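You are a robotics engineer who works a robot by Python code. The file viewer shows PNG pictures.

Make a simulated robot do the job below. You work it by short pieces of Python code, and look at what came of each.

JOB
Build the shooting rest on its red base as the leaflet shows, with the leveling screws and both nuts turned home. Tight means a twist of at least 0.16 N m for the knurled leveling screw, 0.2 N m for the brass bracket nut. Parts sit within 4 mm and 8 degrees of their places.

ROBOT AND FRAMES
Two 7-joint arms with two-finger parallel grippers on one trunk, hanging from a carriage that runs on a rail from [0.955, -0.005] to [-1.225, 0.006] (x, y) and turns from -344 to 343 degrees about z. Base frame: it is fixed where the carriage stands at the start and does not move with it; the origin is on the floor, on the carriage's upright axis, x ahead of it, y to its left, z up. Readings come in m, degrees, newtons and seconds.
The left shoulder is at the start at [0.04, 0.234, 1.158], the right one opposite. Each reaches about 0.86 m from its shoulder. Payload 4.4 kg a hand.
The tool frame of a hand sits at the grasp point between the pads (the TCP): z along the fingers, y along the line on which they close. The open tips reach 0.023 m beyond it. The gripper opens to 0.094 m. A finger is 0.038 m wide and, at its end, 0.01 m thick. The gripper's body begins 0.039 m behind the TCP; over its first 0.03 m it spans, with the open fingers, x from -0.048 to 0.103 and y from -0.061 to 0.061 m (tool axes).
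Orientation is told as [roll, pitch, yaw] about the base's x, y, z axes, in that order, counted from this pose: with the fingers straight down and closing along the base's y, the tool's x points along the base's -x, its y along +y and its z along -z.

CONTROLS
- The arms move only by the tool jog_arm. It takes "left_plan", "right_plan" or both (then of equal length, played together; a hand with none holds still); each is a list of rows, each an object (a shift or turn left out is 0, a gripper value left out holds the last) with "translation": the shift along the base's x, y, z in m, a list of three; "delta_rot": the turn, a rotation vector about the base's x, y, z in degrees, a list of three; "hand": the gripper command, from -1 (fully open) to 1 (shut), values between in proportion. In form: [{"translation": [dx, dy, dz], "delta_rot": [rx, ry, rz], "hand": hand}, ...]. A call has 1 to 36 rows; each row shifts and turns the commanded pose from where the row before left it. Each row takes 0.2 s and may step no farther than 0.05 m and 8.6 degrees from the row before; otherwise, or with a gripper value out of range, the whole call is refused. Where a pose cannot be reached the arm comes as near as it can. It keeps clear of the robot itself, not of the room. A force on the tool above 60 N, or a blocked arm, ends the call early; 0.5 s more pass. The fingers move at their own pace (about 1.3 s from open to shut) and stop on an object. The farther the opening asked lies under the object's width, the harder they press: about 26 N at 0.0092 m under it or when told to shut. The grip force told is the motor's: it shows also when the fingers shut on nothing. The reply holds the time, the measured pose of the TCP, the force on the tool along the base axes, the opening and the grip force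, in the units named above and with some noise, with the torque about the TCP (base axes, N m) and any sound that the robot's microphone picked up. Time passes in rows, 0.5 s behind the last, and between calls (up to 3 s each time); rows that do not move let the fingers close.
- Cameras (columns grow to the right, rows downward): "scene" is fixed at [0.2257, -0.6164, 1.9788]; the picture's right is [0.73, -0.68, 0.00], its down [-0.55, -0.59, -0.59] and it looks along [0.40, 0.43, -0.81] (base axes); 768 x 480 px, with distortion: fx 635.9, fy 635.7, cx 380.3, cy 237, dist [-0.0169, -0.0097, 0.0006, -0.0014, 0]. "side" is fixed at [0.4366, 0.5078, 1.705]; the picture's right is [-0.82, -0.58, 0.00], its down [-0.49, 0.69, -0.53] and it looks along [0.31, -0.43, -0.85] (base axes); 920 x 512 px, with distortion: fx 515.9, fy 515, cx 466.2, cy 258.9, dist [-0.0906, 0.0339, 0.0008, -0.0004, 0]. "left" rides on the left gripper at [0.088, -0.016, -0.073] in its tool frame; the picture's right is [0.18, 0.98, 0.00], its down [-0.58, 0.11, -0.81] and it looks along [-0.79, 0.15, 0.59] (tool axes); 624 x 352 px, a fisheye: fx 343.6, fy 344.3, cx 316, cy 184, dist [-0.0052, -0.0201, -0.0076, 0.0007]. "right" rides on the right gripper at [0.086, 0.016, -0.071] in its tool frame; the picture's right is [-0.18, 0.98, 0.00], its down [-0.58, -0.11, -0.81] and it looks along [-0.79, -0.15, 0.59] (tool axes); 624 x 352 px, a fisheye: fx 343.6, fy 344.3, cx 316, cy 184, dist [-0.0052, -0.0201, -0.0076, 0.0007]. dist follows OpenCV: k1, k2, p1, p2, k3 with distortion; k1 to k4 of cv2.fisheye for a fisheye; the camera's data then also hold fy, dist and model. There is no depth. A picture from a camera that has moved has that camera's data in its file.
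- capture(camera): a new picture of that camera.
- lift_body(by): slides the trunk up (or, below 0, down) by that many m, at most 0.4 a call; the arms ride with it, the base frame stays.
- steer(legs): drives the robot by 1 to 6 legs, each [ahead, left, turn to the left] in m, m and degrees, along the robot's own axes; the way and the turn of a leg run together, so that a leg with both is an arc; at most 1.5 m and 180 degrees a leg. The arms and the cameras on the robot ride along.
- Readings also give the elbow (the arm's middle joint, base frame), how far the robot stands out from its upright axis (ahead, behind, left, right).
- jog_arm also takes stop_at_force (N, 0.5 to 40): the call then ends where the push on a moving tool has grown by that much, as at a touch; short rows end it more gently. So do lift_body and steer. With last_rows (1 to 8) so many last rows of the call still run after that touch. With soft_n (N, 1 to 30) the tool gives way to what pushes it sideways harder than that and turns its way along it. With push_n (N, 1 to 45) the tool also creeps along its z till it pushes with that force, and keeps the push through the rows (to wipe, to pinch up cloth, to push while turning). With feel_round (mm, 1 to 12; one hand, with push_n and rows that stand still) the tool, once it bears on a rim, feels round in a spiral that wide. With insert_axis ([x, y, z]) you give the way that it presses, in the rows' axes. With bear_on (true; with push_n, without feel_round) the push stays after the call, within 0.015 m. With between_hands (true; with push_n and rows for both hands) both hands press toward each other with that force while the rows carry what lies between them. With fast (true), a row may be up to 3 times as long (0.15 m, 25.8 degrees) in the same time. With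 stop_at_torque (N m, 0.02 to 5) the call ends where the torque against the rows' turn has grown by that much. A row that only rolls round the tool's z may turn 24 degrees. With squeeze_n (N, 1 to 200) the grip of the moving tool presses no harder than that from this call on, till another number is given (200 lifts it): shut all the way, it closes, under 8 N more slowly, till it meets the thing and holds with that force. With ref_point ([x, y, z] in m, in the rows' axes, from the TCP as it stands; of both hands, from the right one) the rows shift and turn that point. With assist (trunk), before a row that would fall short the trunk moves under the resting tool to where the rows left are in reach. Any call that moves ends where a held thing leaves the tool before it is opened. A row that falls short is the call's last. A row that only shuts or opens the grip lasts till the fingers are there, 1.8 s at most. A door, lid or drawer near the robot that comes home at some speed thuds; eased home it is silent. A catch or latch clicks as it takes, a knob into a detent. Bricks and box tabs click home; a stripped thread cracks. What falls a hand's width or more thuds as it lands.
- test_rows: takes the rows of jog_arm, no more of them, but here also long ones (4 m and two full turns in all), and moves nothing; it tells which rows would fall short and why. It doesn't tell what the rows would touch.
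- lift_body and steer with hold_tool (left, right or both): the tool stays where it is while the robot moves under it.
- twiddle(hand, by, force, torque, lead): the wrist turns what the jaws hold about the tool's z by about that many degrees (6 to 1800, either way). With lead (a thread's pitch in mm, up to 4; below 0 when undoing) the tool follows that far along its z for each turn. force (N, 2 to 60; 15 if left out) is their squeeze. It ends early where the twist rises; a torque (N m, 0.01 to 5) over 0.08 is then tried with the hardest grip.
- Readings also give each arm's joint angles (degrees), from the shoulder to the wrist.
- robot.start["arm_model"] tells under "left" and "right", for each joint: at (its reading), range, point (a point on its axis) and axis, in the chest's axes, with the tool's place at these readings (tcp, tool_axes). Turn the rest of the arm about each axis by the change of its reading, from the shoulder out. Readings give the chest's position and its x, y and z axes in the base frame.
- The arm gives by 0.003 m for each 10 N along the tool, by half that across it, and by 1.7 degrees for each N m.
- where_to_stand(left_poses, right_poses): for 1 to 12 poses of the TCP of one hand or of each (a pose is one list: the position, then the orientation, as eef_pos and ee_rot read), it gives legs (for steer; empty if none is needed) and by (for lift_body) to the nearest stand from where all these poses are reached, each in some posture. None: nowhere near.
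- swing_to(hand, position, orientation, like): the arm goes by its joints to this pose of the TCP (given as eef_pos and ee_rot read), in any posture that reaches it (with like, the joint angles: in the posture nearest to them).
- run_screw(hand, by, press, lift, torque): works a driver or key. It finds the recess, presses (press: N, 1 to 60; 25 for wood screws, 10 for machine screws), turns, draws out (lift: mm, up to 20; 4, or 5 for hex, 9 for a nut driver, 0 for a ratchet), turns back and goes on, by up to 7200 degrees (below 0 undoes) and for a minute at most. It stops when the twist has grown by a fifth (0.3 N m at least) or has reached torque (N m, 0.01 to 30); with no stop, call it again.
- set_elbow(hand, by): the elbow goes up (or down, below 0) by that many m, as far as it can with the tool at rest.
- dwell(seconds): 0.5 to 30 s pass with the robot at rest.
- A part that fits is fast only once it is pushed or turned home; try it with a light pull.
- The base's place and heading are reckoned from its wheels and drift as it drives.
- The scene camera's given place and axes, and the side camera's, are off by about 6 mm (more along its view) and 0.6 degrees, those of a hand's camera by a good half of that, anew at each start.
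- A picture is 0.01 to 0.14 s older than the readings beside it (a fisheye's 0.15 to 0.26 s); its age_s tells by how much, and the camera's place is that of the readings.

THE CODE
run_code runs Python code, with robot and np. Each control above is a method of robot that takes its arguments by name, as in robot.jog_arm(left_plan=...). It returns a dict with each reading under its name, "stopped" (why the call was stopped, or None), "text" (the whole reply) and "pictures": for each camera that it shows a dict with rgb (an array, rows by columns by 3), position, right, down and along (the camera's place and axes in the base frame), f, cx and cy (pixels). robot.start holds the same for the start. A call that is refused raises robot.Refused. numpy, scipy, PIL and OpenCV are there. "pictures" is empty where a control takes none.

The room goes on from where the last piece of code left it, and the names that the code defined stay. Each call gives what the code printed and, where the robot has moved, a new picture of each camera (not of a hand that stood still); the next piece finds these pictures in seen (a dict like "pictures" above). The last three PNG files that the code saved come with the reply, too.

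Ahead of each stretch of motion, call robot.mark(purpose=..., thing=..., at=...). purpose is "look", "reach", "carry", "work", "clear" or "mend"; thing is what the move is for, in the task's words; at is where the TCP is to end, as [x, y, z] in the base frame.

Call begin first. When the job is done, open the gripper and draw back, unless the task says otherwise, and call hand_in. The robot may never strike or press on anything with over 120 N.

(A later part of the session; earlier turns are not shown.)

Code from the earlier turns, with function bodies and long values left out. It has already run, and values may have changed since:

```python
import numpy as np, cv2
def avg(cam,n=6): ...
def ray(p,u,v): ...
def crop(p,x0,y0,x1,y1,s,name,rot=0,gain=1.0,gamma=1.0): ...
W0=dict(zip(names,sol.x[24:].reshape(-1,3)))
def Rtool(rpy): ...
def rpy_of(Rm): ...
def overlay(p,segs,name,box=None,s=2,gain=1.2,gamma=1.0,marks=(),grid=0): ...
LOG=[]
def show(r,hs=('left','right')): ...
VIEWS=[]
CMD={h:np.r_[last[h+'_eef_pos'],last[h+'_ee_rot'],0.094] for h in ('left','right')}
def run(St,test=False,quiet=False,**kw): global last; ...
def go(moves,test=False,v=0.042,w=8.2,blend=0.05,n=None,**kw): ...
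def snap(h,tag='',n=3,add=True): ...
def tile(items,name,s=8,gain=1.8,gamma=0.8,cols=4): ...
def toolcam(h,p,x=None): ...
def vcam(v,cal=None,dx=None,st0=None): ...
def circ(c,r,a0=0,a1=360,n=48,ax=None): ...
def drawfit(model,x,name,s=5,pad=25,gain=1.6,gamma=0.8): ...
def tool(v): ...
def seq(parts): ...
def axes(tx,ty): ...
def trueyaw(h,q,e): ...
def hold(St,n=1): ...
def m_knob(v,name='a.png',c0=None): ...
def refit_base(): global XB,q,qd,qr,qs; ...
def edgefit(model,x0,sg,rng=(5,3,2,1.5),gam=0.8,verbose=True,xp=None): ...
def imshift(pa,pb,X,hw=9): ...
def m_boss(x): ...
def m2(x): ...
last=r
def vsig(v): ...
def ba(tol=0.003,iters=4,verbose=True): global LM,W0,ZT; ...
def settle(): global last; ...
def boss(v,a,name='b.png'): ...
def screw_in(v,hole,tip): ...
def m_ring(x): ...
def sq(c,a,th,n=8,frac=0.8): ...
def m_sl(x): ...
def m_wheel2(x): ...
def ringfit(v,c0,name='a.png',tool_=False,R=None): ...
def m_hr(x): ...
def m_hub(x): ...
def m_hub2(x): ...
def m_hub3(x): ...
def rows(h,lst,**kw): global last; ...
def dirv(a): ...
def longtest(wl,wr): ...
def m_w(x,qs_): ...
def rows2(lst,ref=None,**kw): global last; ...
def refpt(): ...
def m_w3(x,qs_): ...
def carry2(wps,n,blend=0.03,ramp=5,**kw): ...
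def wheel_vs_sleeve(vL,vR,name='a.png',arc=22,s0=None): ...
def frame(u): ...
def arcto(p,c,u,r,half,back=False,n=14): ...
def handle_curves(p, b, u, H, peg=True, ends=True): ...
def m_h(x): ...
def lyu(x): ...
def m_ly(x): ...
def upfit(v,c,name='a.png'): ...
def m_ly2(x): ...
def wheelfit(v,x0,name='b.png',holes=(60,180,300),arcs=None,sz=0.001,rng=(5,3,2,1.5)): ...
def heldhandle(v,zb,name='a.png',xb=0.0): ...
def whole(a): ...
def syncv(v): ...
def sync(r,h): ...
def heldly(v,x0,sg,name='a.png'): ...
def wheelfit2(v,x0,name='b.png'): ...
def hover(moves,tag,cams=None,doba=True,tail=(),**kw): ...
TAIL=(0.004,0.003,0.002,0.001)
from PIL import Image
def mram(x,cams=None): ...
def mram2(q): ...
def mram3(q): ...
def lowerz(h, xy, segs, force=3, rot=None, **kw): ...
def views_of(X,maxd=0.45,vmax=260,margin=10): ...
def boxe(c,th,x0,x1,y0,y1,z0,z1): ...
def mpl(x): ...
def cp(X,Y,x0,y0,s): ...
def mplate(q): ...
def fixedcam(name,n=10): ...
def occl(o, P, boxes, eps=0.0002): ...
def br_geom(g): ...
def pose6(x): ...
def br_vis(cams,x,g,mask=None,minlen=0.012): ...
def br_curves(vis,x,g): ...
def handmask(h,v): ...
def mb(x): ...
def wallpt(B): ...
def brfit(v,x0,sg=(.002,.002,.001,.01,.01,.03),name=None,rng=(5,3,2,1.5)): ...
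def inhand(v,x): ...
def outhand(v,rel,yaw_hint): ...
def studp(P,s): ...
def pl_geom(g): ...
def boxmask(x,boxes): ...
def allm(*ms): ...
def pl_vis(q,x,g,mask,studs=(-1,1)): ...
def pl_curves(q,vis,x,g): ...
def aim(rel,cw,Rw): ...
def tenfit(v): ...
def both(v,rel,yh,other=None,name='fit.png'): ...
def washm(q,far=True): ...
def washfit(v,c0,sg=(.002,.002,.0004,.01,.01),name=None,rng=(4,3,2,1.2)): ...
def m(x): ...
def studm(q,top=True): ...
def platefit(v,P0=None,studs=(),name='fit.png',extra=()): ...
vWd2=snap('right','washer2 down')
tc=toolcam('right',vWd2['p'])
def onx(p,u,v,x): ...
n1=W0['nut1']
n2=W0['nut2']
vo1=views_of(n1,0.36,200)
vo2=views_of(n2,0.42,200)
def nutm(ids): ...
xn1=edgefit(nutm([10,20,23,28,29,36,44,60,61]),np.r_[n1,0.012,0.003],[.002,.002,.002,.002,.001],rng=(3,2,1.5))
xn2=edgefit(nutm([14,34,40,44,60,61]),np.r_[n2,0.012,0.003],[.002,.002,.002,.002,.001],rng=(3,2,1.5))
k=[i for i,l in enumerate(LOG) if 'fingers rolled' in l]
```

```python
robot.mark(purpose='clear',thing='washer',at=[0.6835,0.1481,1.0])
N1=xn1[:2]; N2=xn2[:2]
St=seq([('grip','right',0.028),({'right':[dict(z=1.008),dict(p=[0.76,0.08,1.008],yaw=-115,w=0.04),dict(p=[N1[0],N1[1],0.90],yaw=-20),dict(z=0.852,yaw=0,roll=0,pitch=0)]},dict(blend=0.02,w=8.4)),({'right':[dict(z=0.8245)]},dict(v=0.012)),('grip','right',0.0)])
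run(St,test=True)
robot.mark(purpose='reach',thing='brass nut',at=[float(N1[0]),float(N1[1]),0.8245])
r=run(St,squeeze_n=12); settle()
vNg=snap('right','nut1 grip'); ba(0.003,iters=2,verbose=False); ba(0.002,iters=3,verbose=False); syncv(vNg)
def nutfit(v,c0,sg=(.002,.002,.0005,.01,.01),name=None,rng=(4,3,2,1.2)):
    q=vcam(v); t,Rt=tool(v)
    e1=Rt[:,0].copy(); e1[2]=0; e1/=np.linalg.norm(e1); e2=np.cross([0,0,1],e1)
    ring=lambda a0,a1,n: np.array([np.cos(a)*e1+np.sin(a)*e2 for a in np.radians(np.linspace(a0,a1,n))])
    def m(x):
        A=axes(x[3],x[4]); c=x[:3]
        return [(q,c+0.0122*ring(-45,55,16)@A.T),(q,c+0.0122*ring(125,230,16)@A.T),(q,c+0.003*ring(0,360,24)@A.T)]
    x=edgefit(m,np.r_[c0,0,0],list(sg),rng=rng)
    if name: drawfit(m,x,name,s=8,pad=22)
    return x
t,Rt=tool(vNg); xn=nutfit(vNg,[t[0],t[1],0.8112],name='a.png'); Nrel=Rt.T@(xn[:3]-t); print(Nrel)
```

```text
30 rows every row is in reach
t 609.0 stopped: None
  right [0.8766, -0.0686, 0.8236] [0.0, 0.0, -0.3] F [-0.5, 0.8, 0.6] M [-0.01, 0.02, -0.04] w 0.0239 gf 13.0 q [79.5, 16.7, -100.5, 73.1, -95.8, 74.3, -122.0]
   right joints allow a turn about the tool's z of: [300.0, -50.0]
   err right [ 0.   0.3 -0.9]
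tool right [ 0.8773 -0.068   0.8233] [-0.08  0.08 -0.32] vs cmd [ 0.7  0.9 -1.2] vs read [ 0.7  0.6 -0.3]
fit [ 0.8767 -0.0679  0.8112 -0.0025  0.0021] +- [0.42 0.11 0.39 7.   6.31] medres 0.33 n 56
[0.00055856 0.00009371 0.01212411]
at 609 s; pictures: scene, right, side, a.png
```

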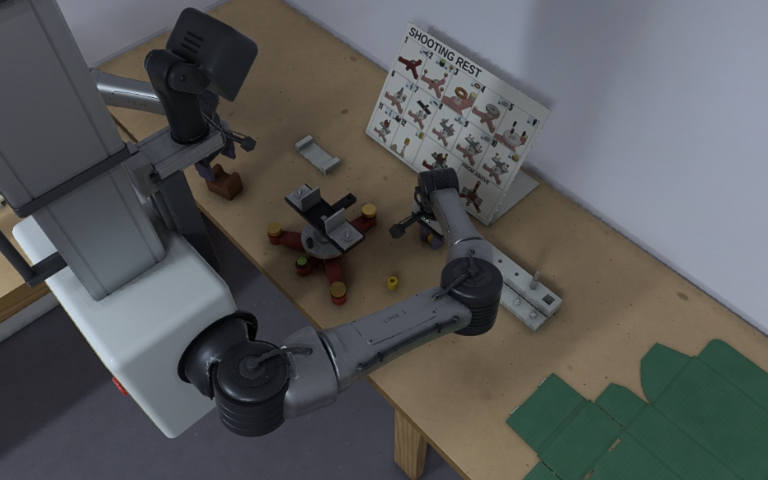

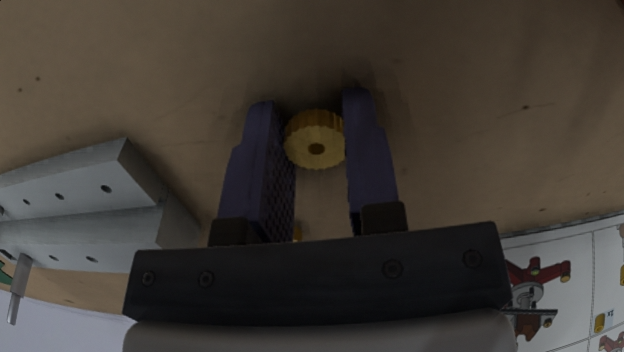

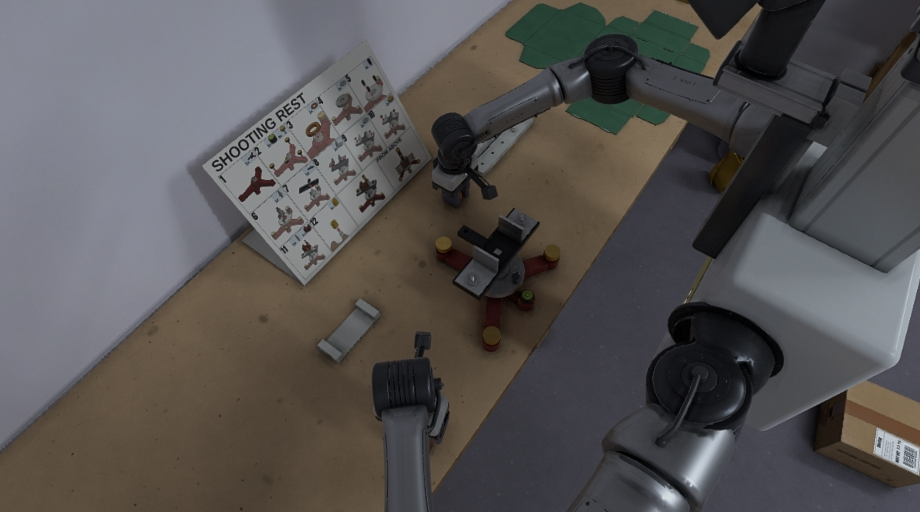

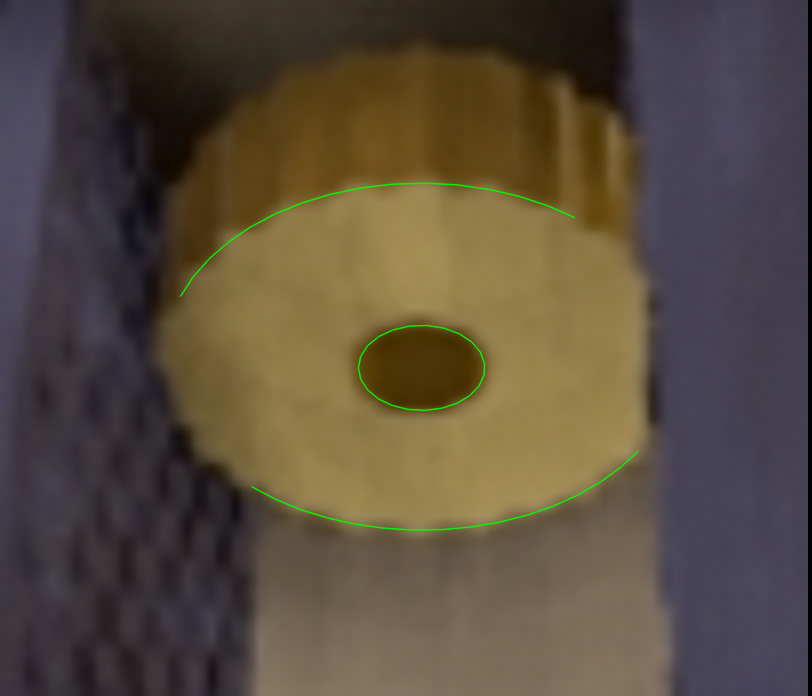

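```python
STR=np.array([0.6834,-0.0083])
tg=STR-(Rtool([0,0,0])@Nrel)[:2]
robot.mark(purpose='carry',thing='brass nut',at=[float(tg[0]),float(tg[1]),0.965])
mv={'right':[dict(z=0.90),dict(p=[0.765,-0.04,1.005]),dict(p=[tg[0],tg[1],1.008],yaw=0,roll=0,pitch=0),dict(z=0.99)]}
go(mv,test=True,blend=0.02,v=0.036)
vNh=hover(mv,'nut1 over',tail=TAIL,blend=0.02,v=0.036)
vNh['p']['rgb']=avg('right',10)['rgb']
q=vcam(vNh); t,Rt=tool(vNh); nc=t+Rt@Nrel
xn=nutfit(vNh,nc,sg=(.001,.001,.0003,.01,.01),rng=(2,1.5,1.2)); print('pred',nc.round(4))
xq=platefit(vNh); print(studp(xq,-1).round(4),np.degrees(xq[3:]).round(2))
st=STR
segs=[circ([st[0],st[1],0.936],0.003),circ([st[0],st[1],0.936],0.01),circ([st[0],st[1],0.948],0.003),circ(xn[:3],0.0122)]
a=overlay(q,segs,None,box=(280,70,355,175),s=9,gain=1.8,gamma=0.8); b=overlay(q,[],None,box=(280,70,355,175),s=9,gain=1.8,gamma=0.8)
Image.fromarray(np.hstack([a,b])).save('ov.png')
```

```text
11 rows every row is in reach
t 612.6 stopped: None
  right [0.6836, -0.0093, 0.9801] [0.0, -0.1, 0.2] F [-0.5, 0.1, -0.1] M [0.03, -0.01, -0.04] w 0.0239 gf 12.3 q [92.4, 19.7, -95.1, 116.2, -90.0, 85.1, -84.1]
   right joints allow a turn about the tool's z of: [250.0, -80.0]
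   err right [-0.4 -0.9  0.1]
view 66 [ 0.5  0.2 -0.1] tool right [ 0.6839 -0.0087  0.9801] [-0.03 -0.21  0.2 ] vs cmd [-0.  -0.4  0.1] vs read [ 0.4  0.6 -0. ]
fit [ 0.6834 -0.0086  0.968  -0.0018 -0.0001] +- [0.29 0.1  0.27 7.72 6.3 ] medres 0.34 n 56
pred [ 0.6834 -0.0087  0.968 ]
fit [ 0.6828  0.0703  0.928  -0.0015 -0.0015 -0.0079] +- [0.18 0.17 0.32 4.29 3.02 2.16] medres 0.12 n 118
[ 0.6822 -0.0077  0.9281] [-0.09 -0.08 -0.45]
at 613 s; pictures: scene, right, side, fit.png, ov.png
```

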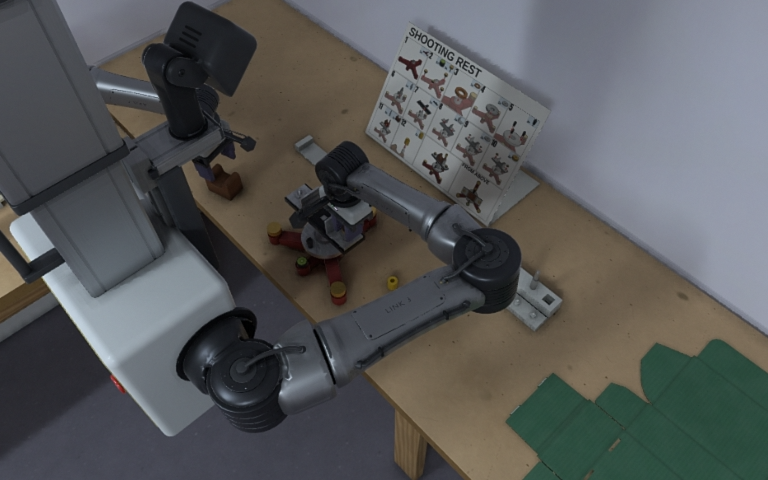

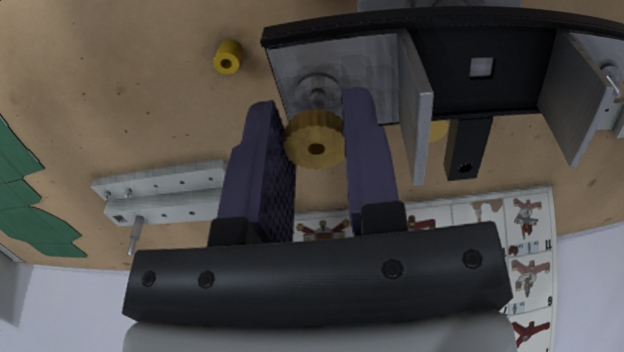

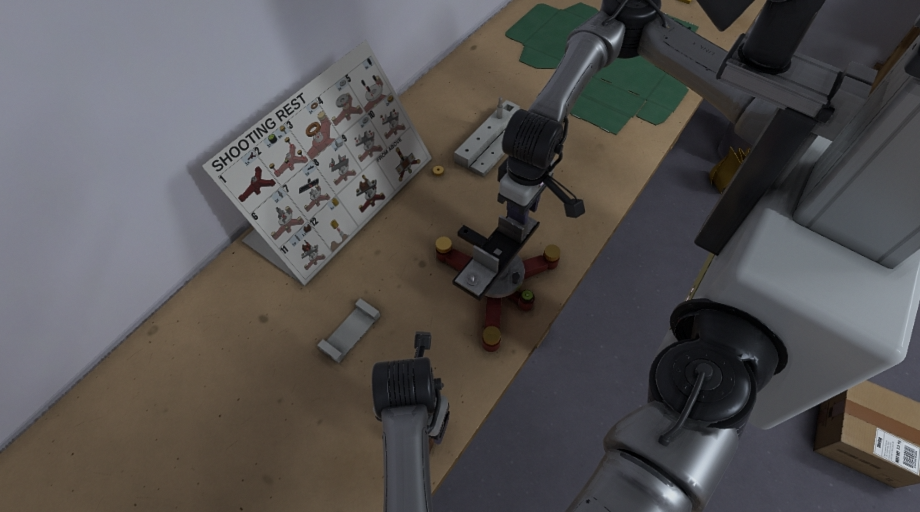

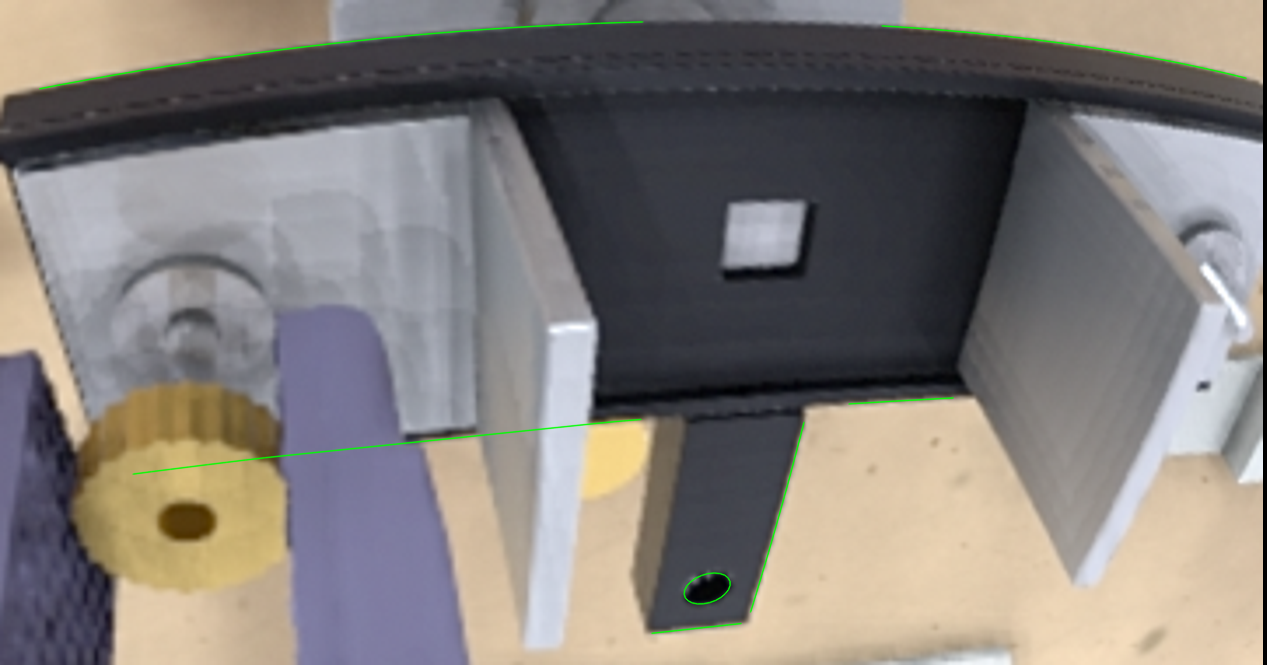

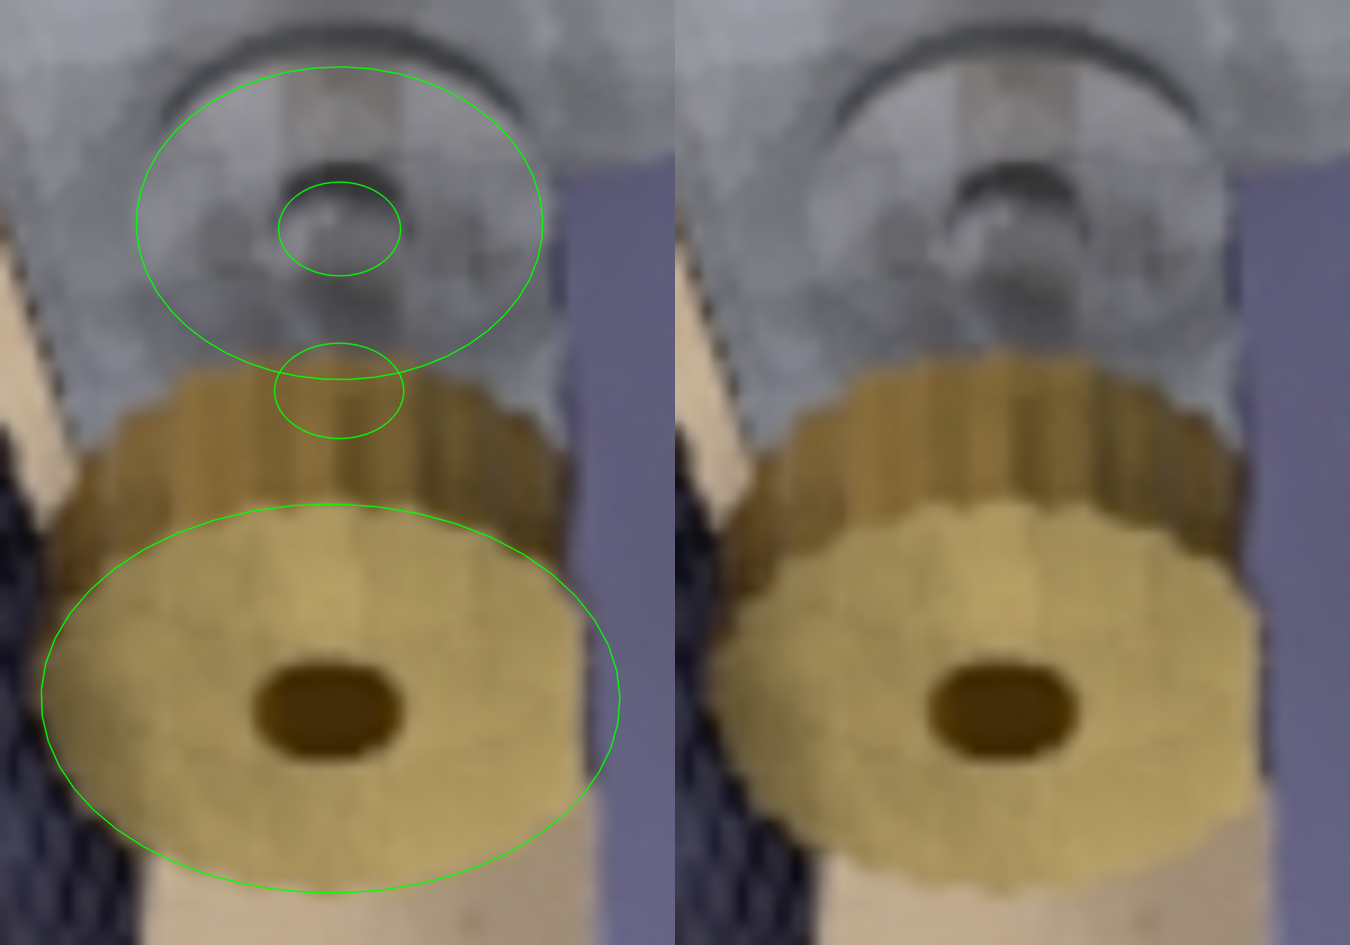

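```python
r=lowerz('right',CMD['right'][:2]+[-0.0005,0.0005],[(0.974,0.0012),(0.957,0.001)],force=3,rot=[0,0,0])
settle(); print(last['right_contact_force'],last['right_moment'],last['right_eef_pos'])
vNd=snap('right','nut1 down'); ba(0.003,iters=2,verbose=False); ba(0.002,iters=3,verbose=False); syncv(vNd)
t,Rt=tool(vNd); nc=t+Rt@Nrel; xn=nutfit(vNd,nc,sg=(.001,.001,.0005,.01,.01),rng=(2,1.5,1.2)); print('pred',nc.round(4))
crop(vNd['p'],240,50,460,220,5,'c.png',gain=1.8,gamma=0.8)
```

```text
t 617.1 stopped: stopped in row 17 (right hand): the force on the tool changed by as much as was asked; the commanded pose now lies on the row's line, as far along as the tool got
  right [0.6836, -0.0098, 0.9656] [0.0, -0.1, 0.2] F [-0.1, 0.1, 0.3] M [-0.03, -0.01, -0.01] w 0.0235 gf 13.0 q [91.0, 19.4, -96.3, 116.2, -91.9, 84.3, -83.8]
   right joints allow a turn about the tool's z of: [250.0, -80.0] | stopped in row 17 (right hand): the force on the tool changed by as much as was asked; the commanded pose now lies on the row's line, as far along as the tool got
   err right [ 0.2 -1.6  8.6]
   synced right
[-0.2, -0.5, 0.1] [0.0, 0.01, -0.03] [0.6836, -0.0097, 0.9657]
tool right [ 0.6826 -0.008   0.9646] [-0.07 -0.24  0.22] vs cmd [-1.   1.8 -1. ] vs read [-1.   1.7 -1.1]
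fit [ 0.6821 -0.0079  0.9526 -0.0004  0.0008] +- [0.4  0.11 0.38 7.71 6.77] medres 0.24 n 56
pred [ 0.6821 -0.0079  0.9525]
at 618 s; pictures: scene, right, side, c.png
```

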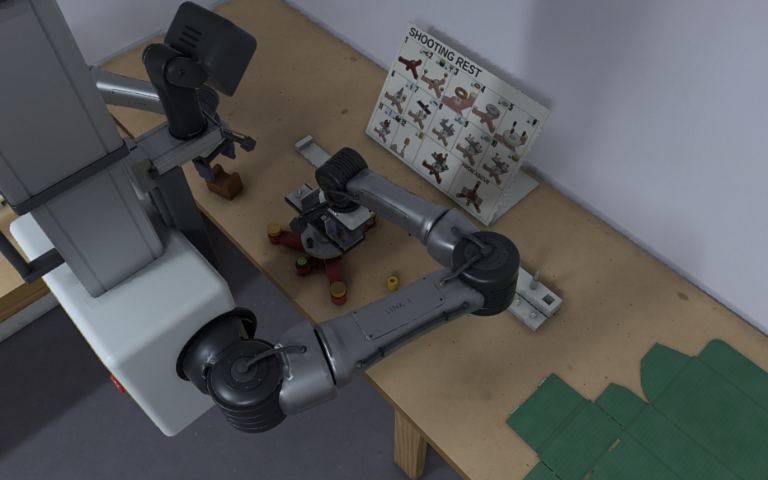

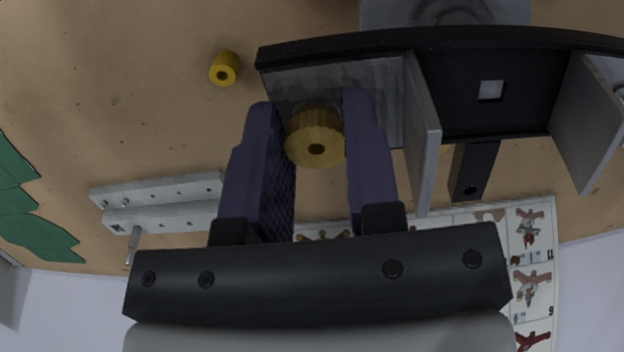

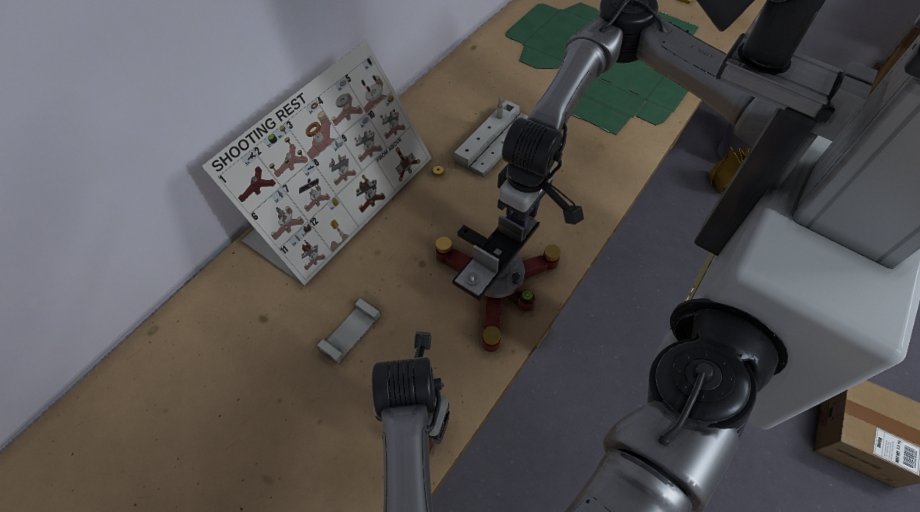

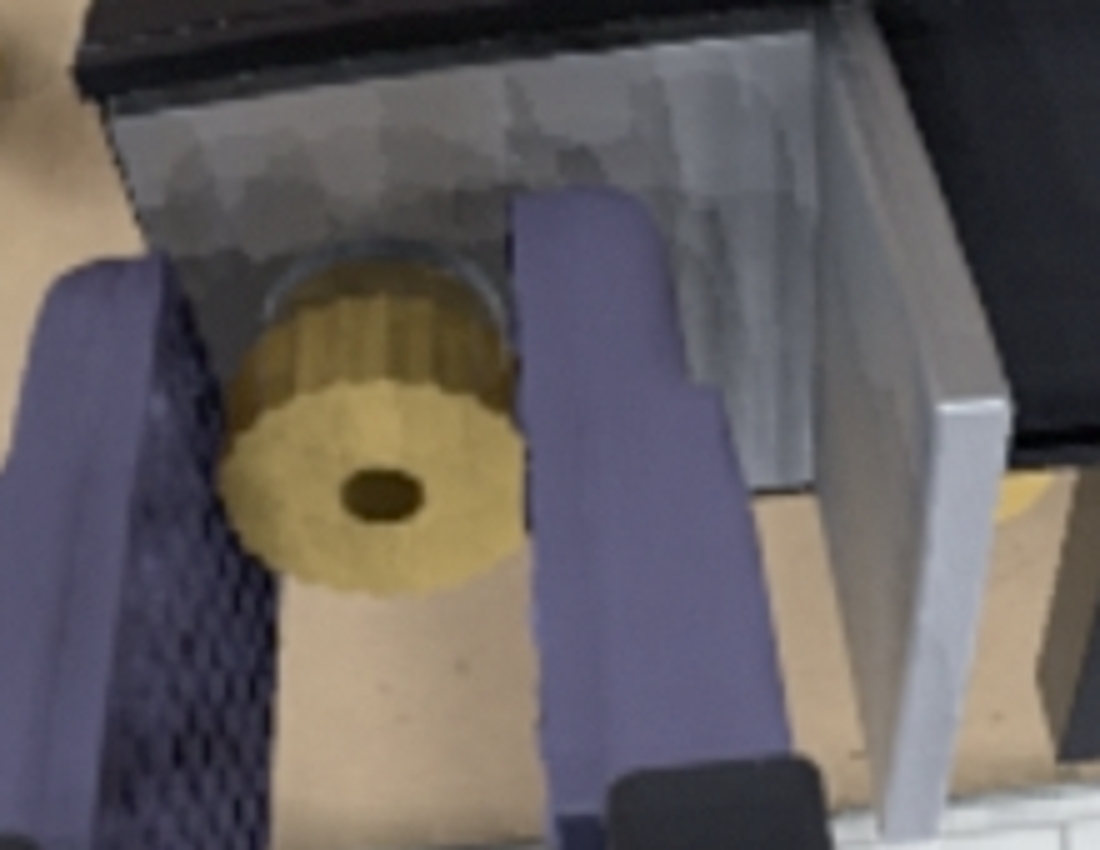

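```python
def hv(w): return float(np.clip(1-2*w/0.094,-1,1))
def jog(h,pl,**kw):
    global last
    r=robot.jog_arm(**{h+'_plan':pl},**kw); LOG.append(r); last=r; show(r,[h]); sync(r,h); return r
robot.mark(purpose='work',thing='brass nut',at=[0.6826,-0.008,0.96])
t,Rt=tool(vNd); ref=(Rt@Nrel*[1,1,0]).tolist()
pl=[dict(delta_rot=[0,0,-12])]+[dict(delta_rot=[0,0,-24]) for _ in range(9)]+[dict(delta_rot=[0,0,-10])]
try:
    r=jog('right',pl,push_n=3,stop_at_torque=0.12,ref_point=ref)
except robot.Refused as e:
    print('refused',e)
print(CMD['right'])
```

```text
t 621.0 stopped: None
  right [0.682, -0.0083, 0.9645] [0.2, 0.0, 121.9] F [0.0, -2.6, 2.3] M [0.01, 0.08, 0.0] w 0.0235 gf 12.5 q [84.1, 19.6, -89.1, 115.9, -95.3, 91.5, 154.0]
   right joints allow a turn about the tool's z of: [20.0, -320.0]
[   0.682    -0.0083    0.9645    0.2       0.     -238.1       0.    ]
at 621 s; pictures: scene, right, side
```

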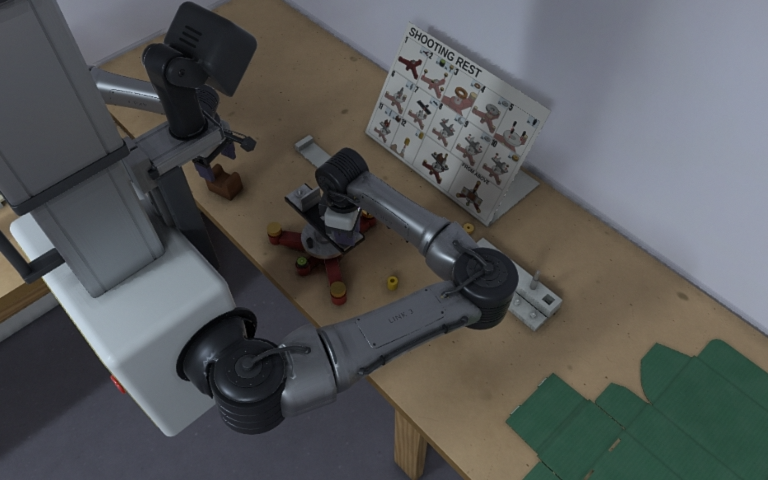

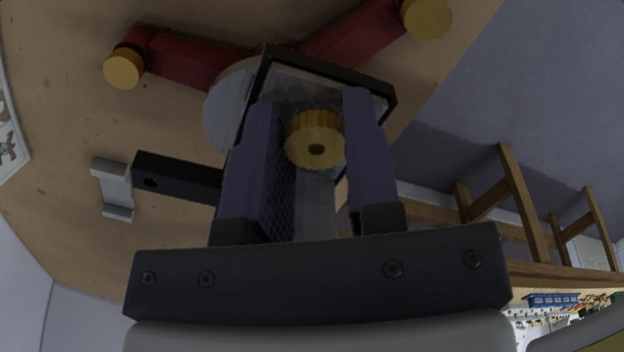

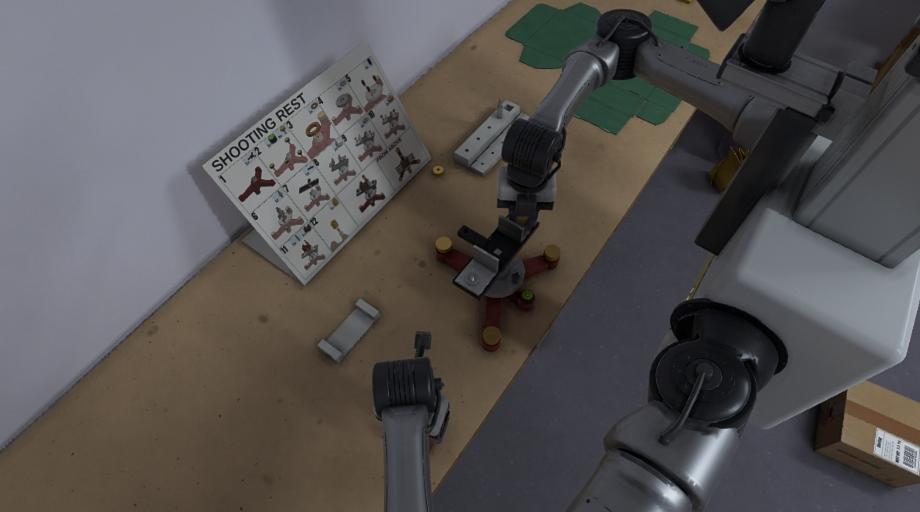

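```python
def rollrows(deg,lead=0.0,shift=(0,0,0)):
    s=np.sign(deg); a=abs(deg); n=max(1,int(np.ceil((a-24)/24))); mid=(a-24)/n
    st=[12]+[mid]*n+[12]
    return [dict(delta_rot=[0,0,float(s*d)],translation=[float(shift[0]*d/a),float(shift[1]*d/a),float((shift[2]-lead*a/360)*d/a)]) for d in st]
def stroke(h,y_hi,y_lo,shift=(0,0,0),lead=0.0011,wopen=0.0295,tq=0.12,sqz=10):
    y=CMD[h][5]
    pl=[dict(hand=hv(wopen))]+rollrows(y_hi-y,0,shift)+[dict(hand=1.0)]+rollrows(y_lo-y_hi,lead)
    return jog(h,pl,stop_at_torque=tq,squeeze_n=sqz)
r=stroke('right',62,-238,shift=(0,-0.0004,0.0006)); settle()
def nutcheck(tag,add=True):
    v=snap('right',tag); ba(0.003,iters=2,verbose=False); ba(0.002,iters=3,verbose=False); t,Rt=tool(v)
    x=nutfit(v,t+Rt@Nrel,sg=(.002,.001,.0015,.006,.006),name='a.png'); print('tool',t.round(4),'nut rel',(Rt.T@(x[:3]-t)*1e3).round(1),'F',last['right_contact_force'],'M',last['right_moment']); return v,x
v_,x_=nutcheck('nut1 s2')
```

```text
t 628.7 stopped: None
  right [0.6822, -0.0098, 0.9637] [0.3, 0.0, 121.8] F [-1.0, -3.9, 1.9] M [-0.12, 0.02, 0.02] w 0.0228 gf 8.3 q [83.7, 19.8, -89.4, 116.0, -95.8, 91.4, 154.0]
   right joints allow a turn about the tool's z of: [20.0, -320.0]
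fit [ 0.6816 -0.0109  0.9515  0.0003  0.0006] +- [0.39 0.76 0.73 5.97 5.91] medres 0.55 n 18
tool [ 0.6817 -0.0104  0.963 ] nut rel [ 0.4  0.3 11.5] F [1.3, -5.0, 2.6] M [-0.06, -0.01, 0.01]
at 629 s; pictures: scene, side, a.png
```

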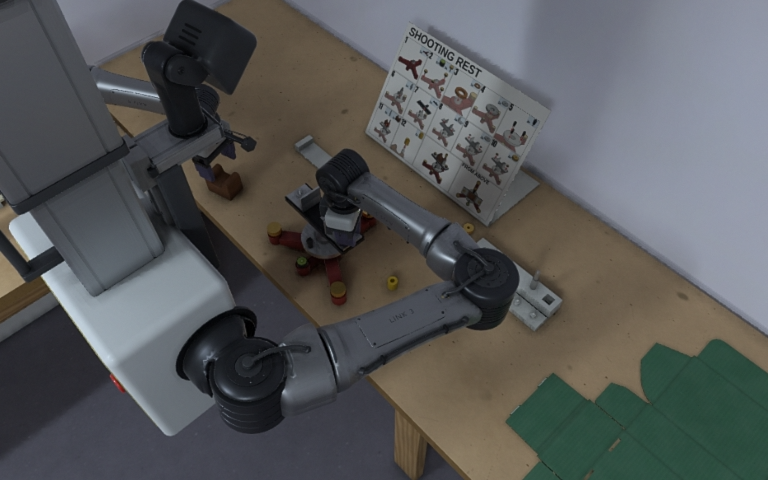

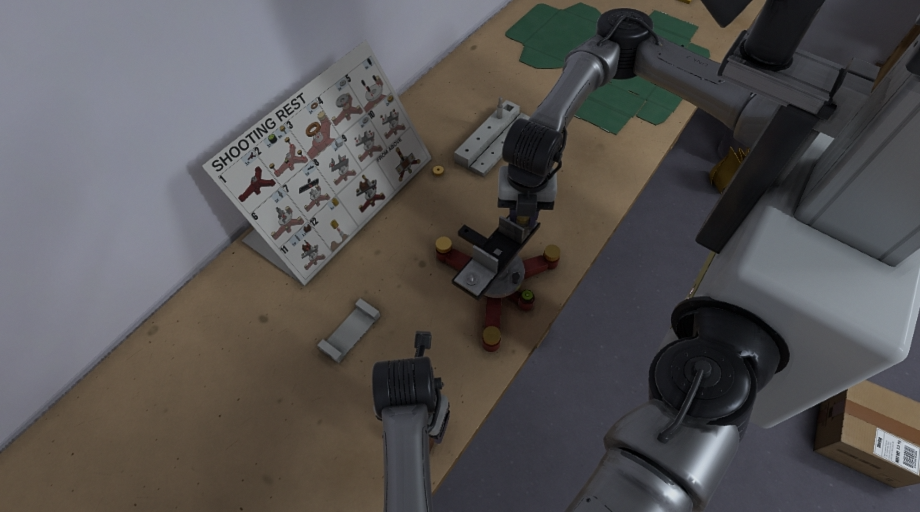

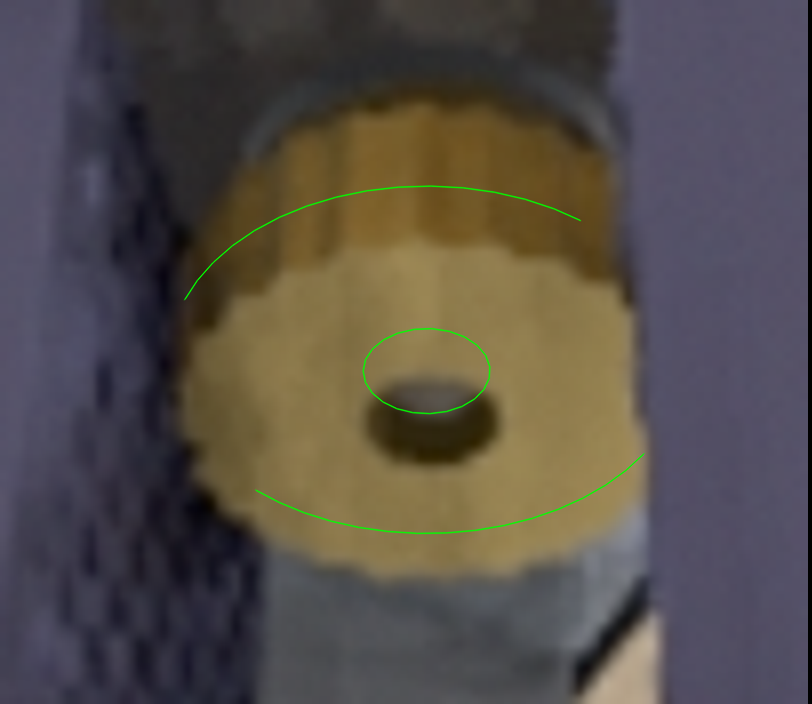

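```python
t,Rt=tool(v_)
x=nutfit(v_,t+Rt@[-0.0025,0,0.012],sg=(.002,.002,.002,.004,.004),name='a.png',rng=(5,3,2,1.5)); print('tool',t.round(4),'nut rel',(Rt.T@(x[:3]-t)*1e3).round(1))
q=vcam(v_)
xq=platefit(v_); print(studp(xq,-1).round(4),np.degrees(xq[3:]).round(2))
segs=[circ([0.6823+0.125*np.cos(a),0.07+0.125*np.sin(a),0.8475],0.016) for a in np.radians([0,120,240])]+[circ([0.682,0.07,0.865],0.054,n=100)]
overlay(q,segs,'ov.png',box=(60,0,480,240),s=3,gain=2,gamma=0.8)
```

```text
fit [ 0.6804 -0.0084  0.9522 -0.0006  0.0001] +- [0.17 0.46 0.43 3.69 3.78] medres 0.36 n 56
tool [ 0.6817 -0.0104  0.963 ] nut rel [-2.4  0.  10.7]
fit [0.6821 0.0709 0.928  0.0018 0.01   0.0074] +- [0.13 0.48 0.42 5.11 3.62 2.01] medres 0.36 n 77
[ 0.6827 -0.0071  0.9279] [0.1  0.57 0.43]
at 629 s; pictures: a.png, fit.png, ov.png
```

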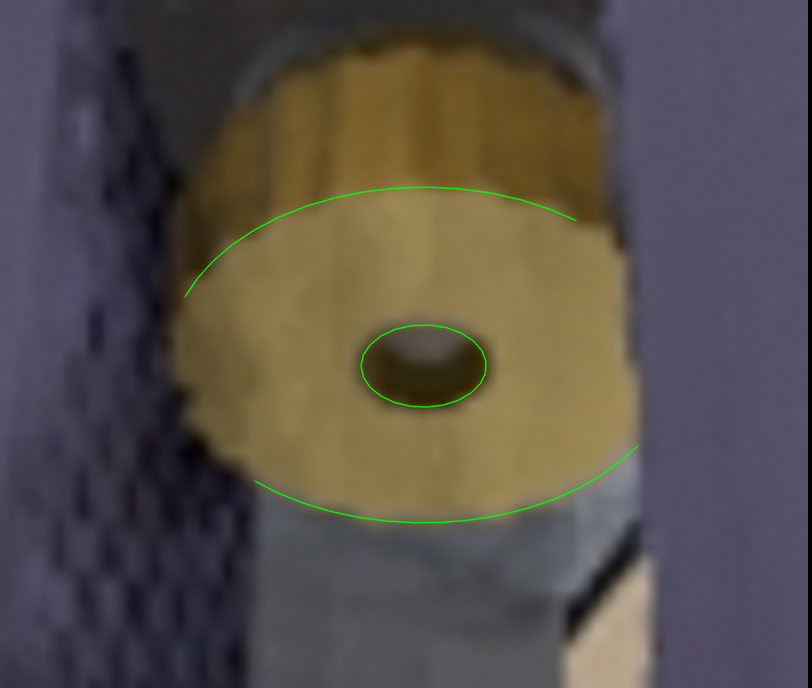

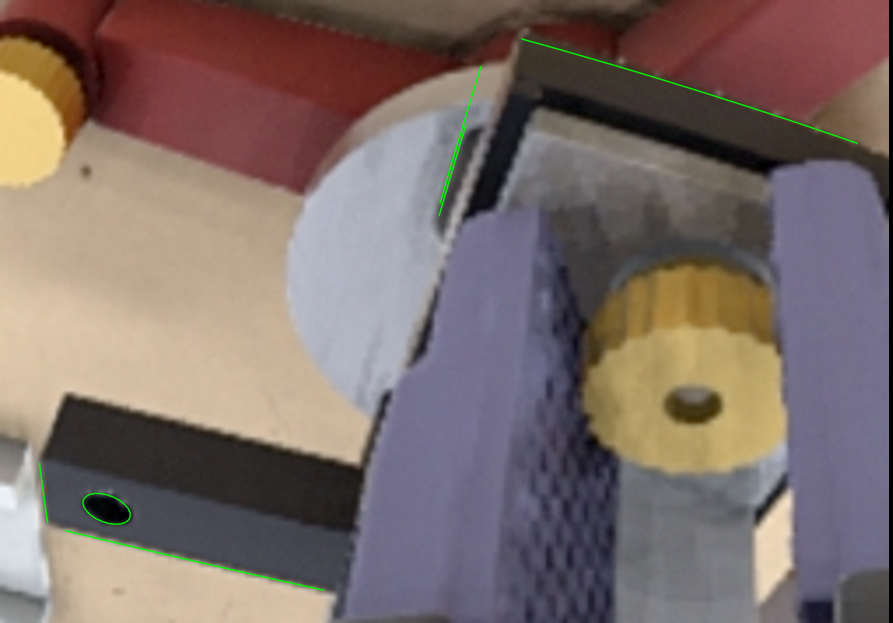

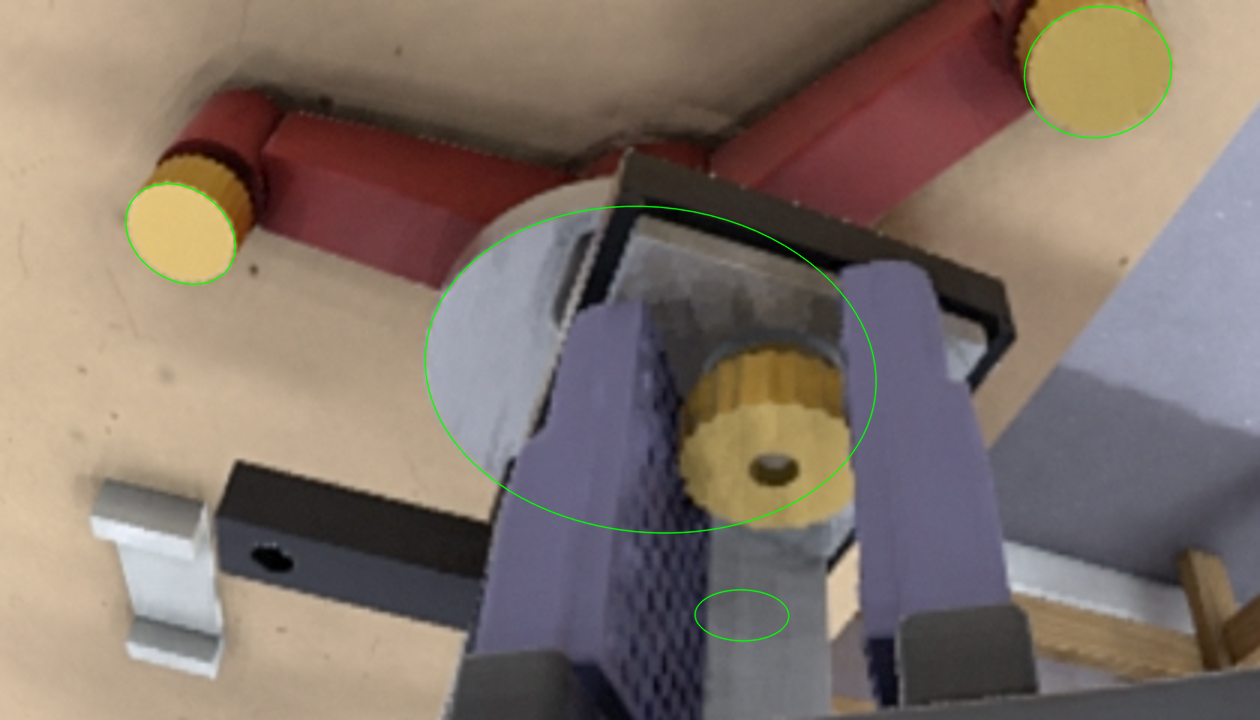

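```python
def back(h,y_hi,shift=(0,0,0),wopen=0.0295):
    return jog(h,[dict(hand=hv(wopen))]+rollrows(y_hi-CMD[h][5],0,shift),stop_at_torque=0.12)
def fwd(h,y_lo,shift=(0,0,0),lead=0.0011,tq=0.12,sqz=11):
    pl=([dict(translation=[float(c) for c in shift])] if np.any(shift) else [])+[dict(hand=1.0)]+rollrows(y_lo-CMD[h][5],lead)
    return jog(h,pl,stop_at_torque=tq,squeeze_n=sqz)
def nutlook(tag,c0):
    v=snap('right',tag); ba(0.003,iters=2,verbose=False); ba(0.002,iters=3,verbose=False); t,Rt=tool(v)
    x=nutfit(v,c0,sg=(.002,.002,.0007,.004,.004),name='a.png',rng=(7,4,2,1.5)); print('tool',t.round(4),'nut',x[:3].round(4),'nut-tool',((x[:3]-t)*1e3).round(1),'rel',(Rt.T@(x[:3]-t)*1e3).round(1),'F',last['right_contact_force'],'M',last['right_moment']); return v,x
r=back('right',62,shift=(0.0004,0.0012,0.0006)); settle()
v_,x_=nutlook('nut1 back',[0.6815,-0.0082,0.951])
```

```text
t 633.9 stopped: None
  right [0.6813, -0.0063, 0.961] [0.1, -0.1, 62.3] F [0.0, 0.0, 0.5] M [-0.02, 0.01, 0.0] w 0.0298 gf 0.0 q [89.3, 19.2, -96.1, 116.0, -93.4, 84.4, -145.8]
   right joints allow a turn about the tool's z of: [320.0, -20.0]
fit [ 0.6806 -0.0078  0.9515  0.001  -0.0002] +- [0.26 0.31 0.36 3.72 3.65] medres 0.43 n 55
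tool [ 0.6815 -0.006   0.9616] nut [ 0.6806 -0.0078  0.9515] nut-tool [ -0.9  -1.8 -10. ] rel [ 2.  -0.1 10. ] F [-0.2, 0.0, -0.7] M [0.0, -0.01, 0.0]
at 634 s; pictures: scene, right, side, a.png
```

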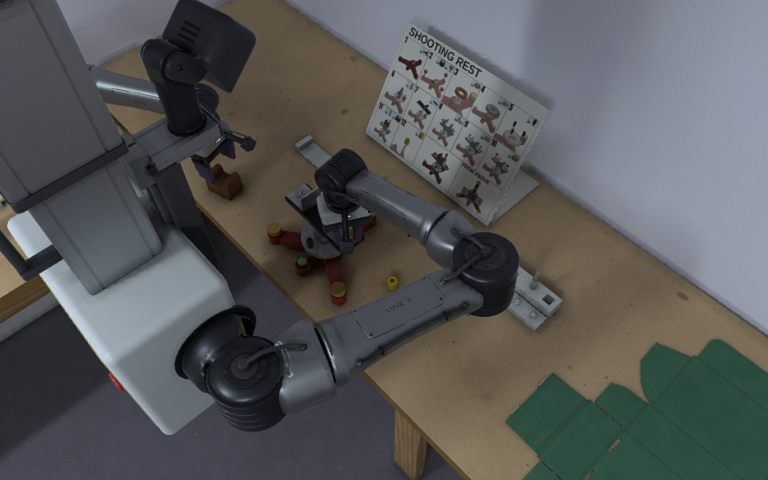

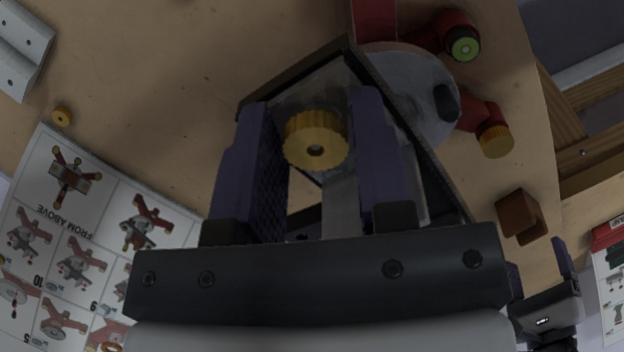

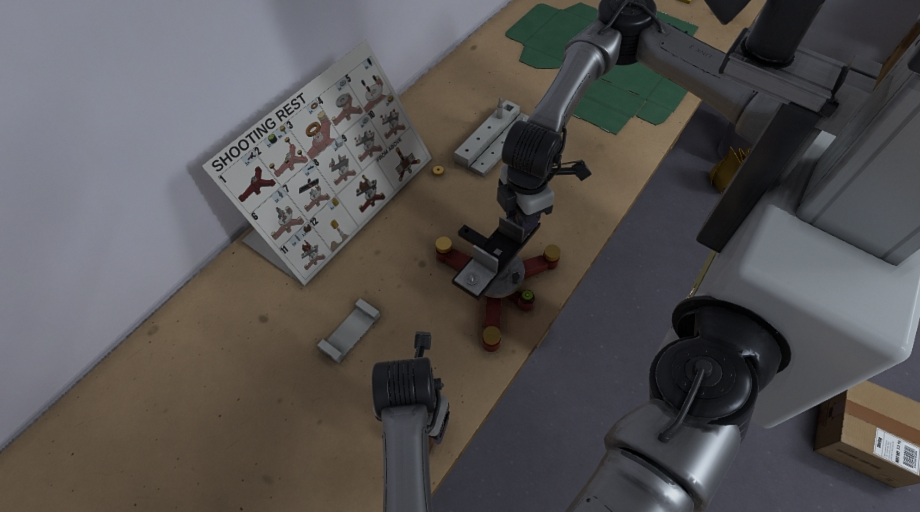

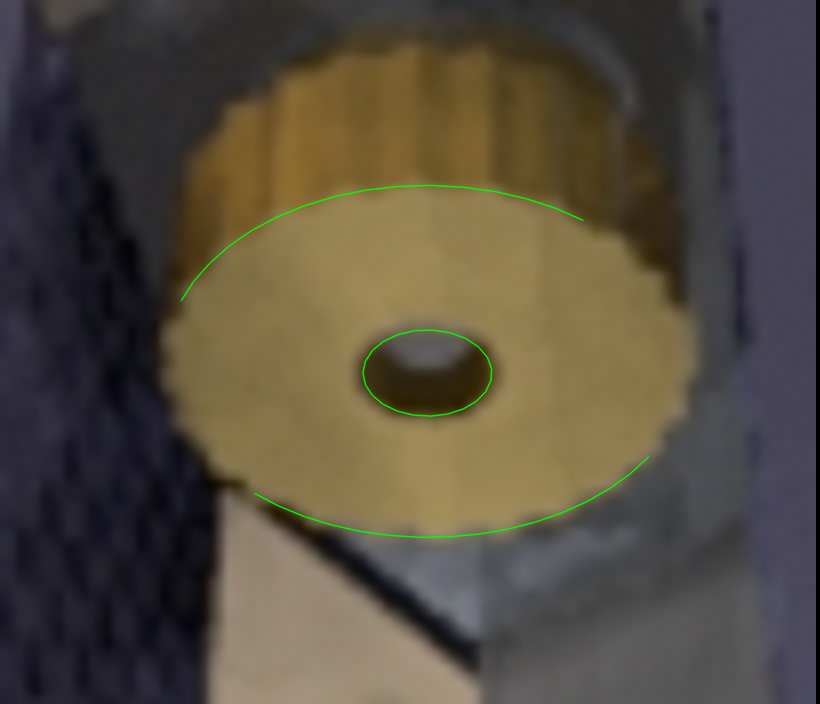

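```python
def fwd(h,y_lo,shift=(0,0,0),drift=(0,0,0),lead=0.0011,tq=0.12,sqz=11):
    pl=([dict(translation=[float(c) for c in shift])] if np.any(shift) else [])+[dict(hand=1.0)]+rollrows(y_lo-CMD[h][5],lead,drift)
    return jog(h,pl,stop_at_torque=tq,squeeze_n=sqz)
r=fwd('right',-238,shift=(-0.0002,-0.0015,0.0006),drift=(0.0012,0,0)); settle()
v_,x_=nutlook('nut1 s3',[0.682,-0.008,0.9503])
```

```text
t 638.6 stopped: None
  right [0.6839, -0.0081, 0.9617] [0.1, 0.0, 122.1] F [-0.4, -1.1, 0.5] M [-0.06, 0.01, 0.0] w 0.0241 gf 10.6 q [83.7, 19.5, -89.8, 115.7, -96.1, 91.0, 153.8]
   right joints allow a turn about the tool's z of: [20.0, -320.0]
fit [ 0.683  -0.0079  0.9507  0.0003  0.0009] +- [0.15 0.39 0.38 3.63 3.76] medres 0.43 n 56
tool [ 0.6825 -0.0073  0.9616] nut [ 0.683  -0.0079  0.9507] nut-tool [  0.5  -0.6 -10.8] rel [ 0.8 -0.1 10.8] F [0.9, -1.6, -0.4] M [-0.05, 0.01, -0.05]
at 639 s; pictures: scene, right, side, a.png
```

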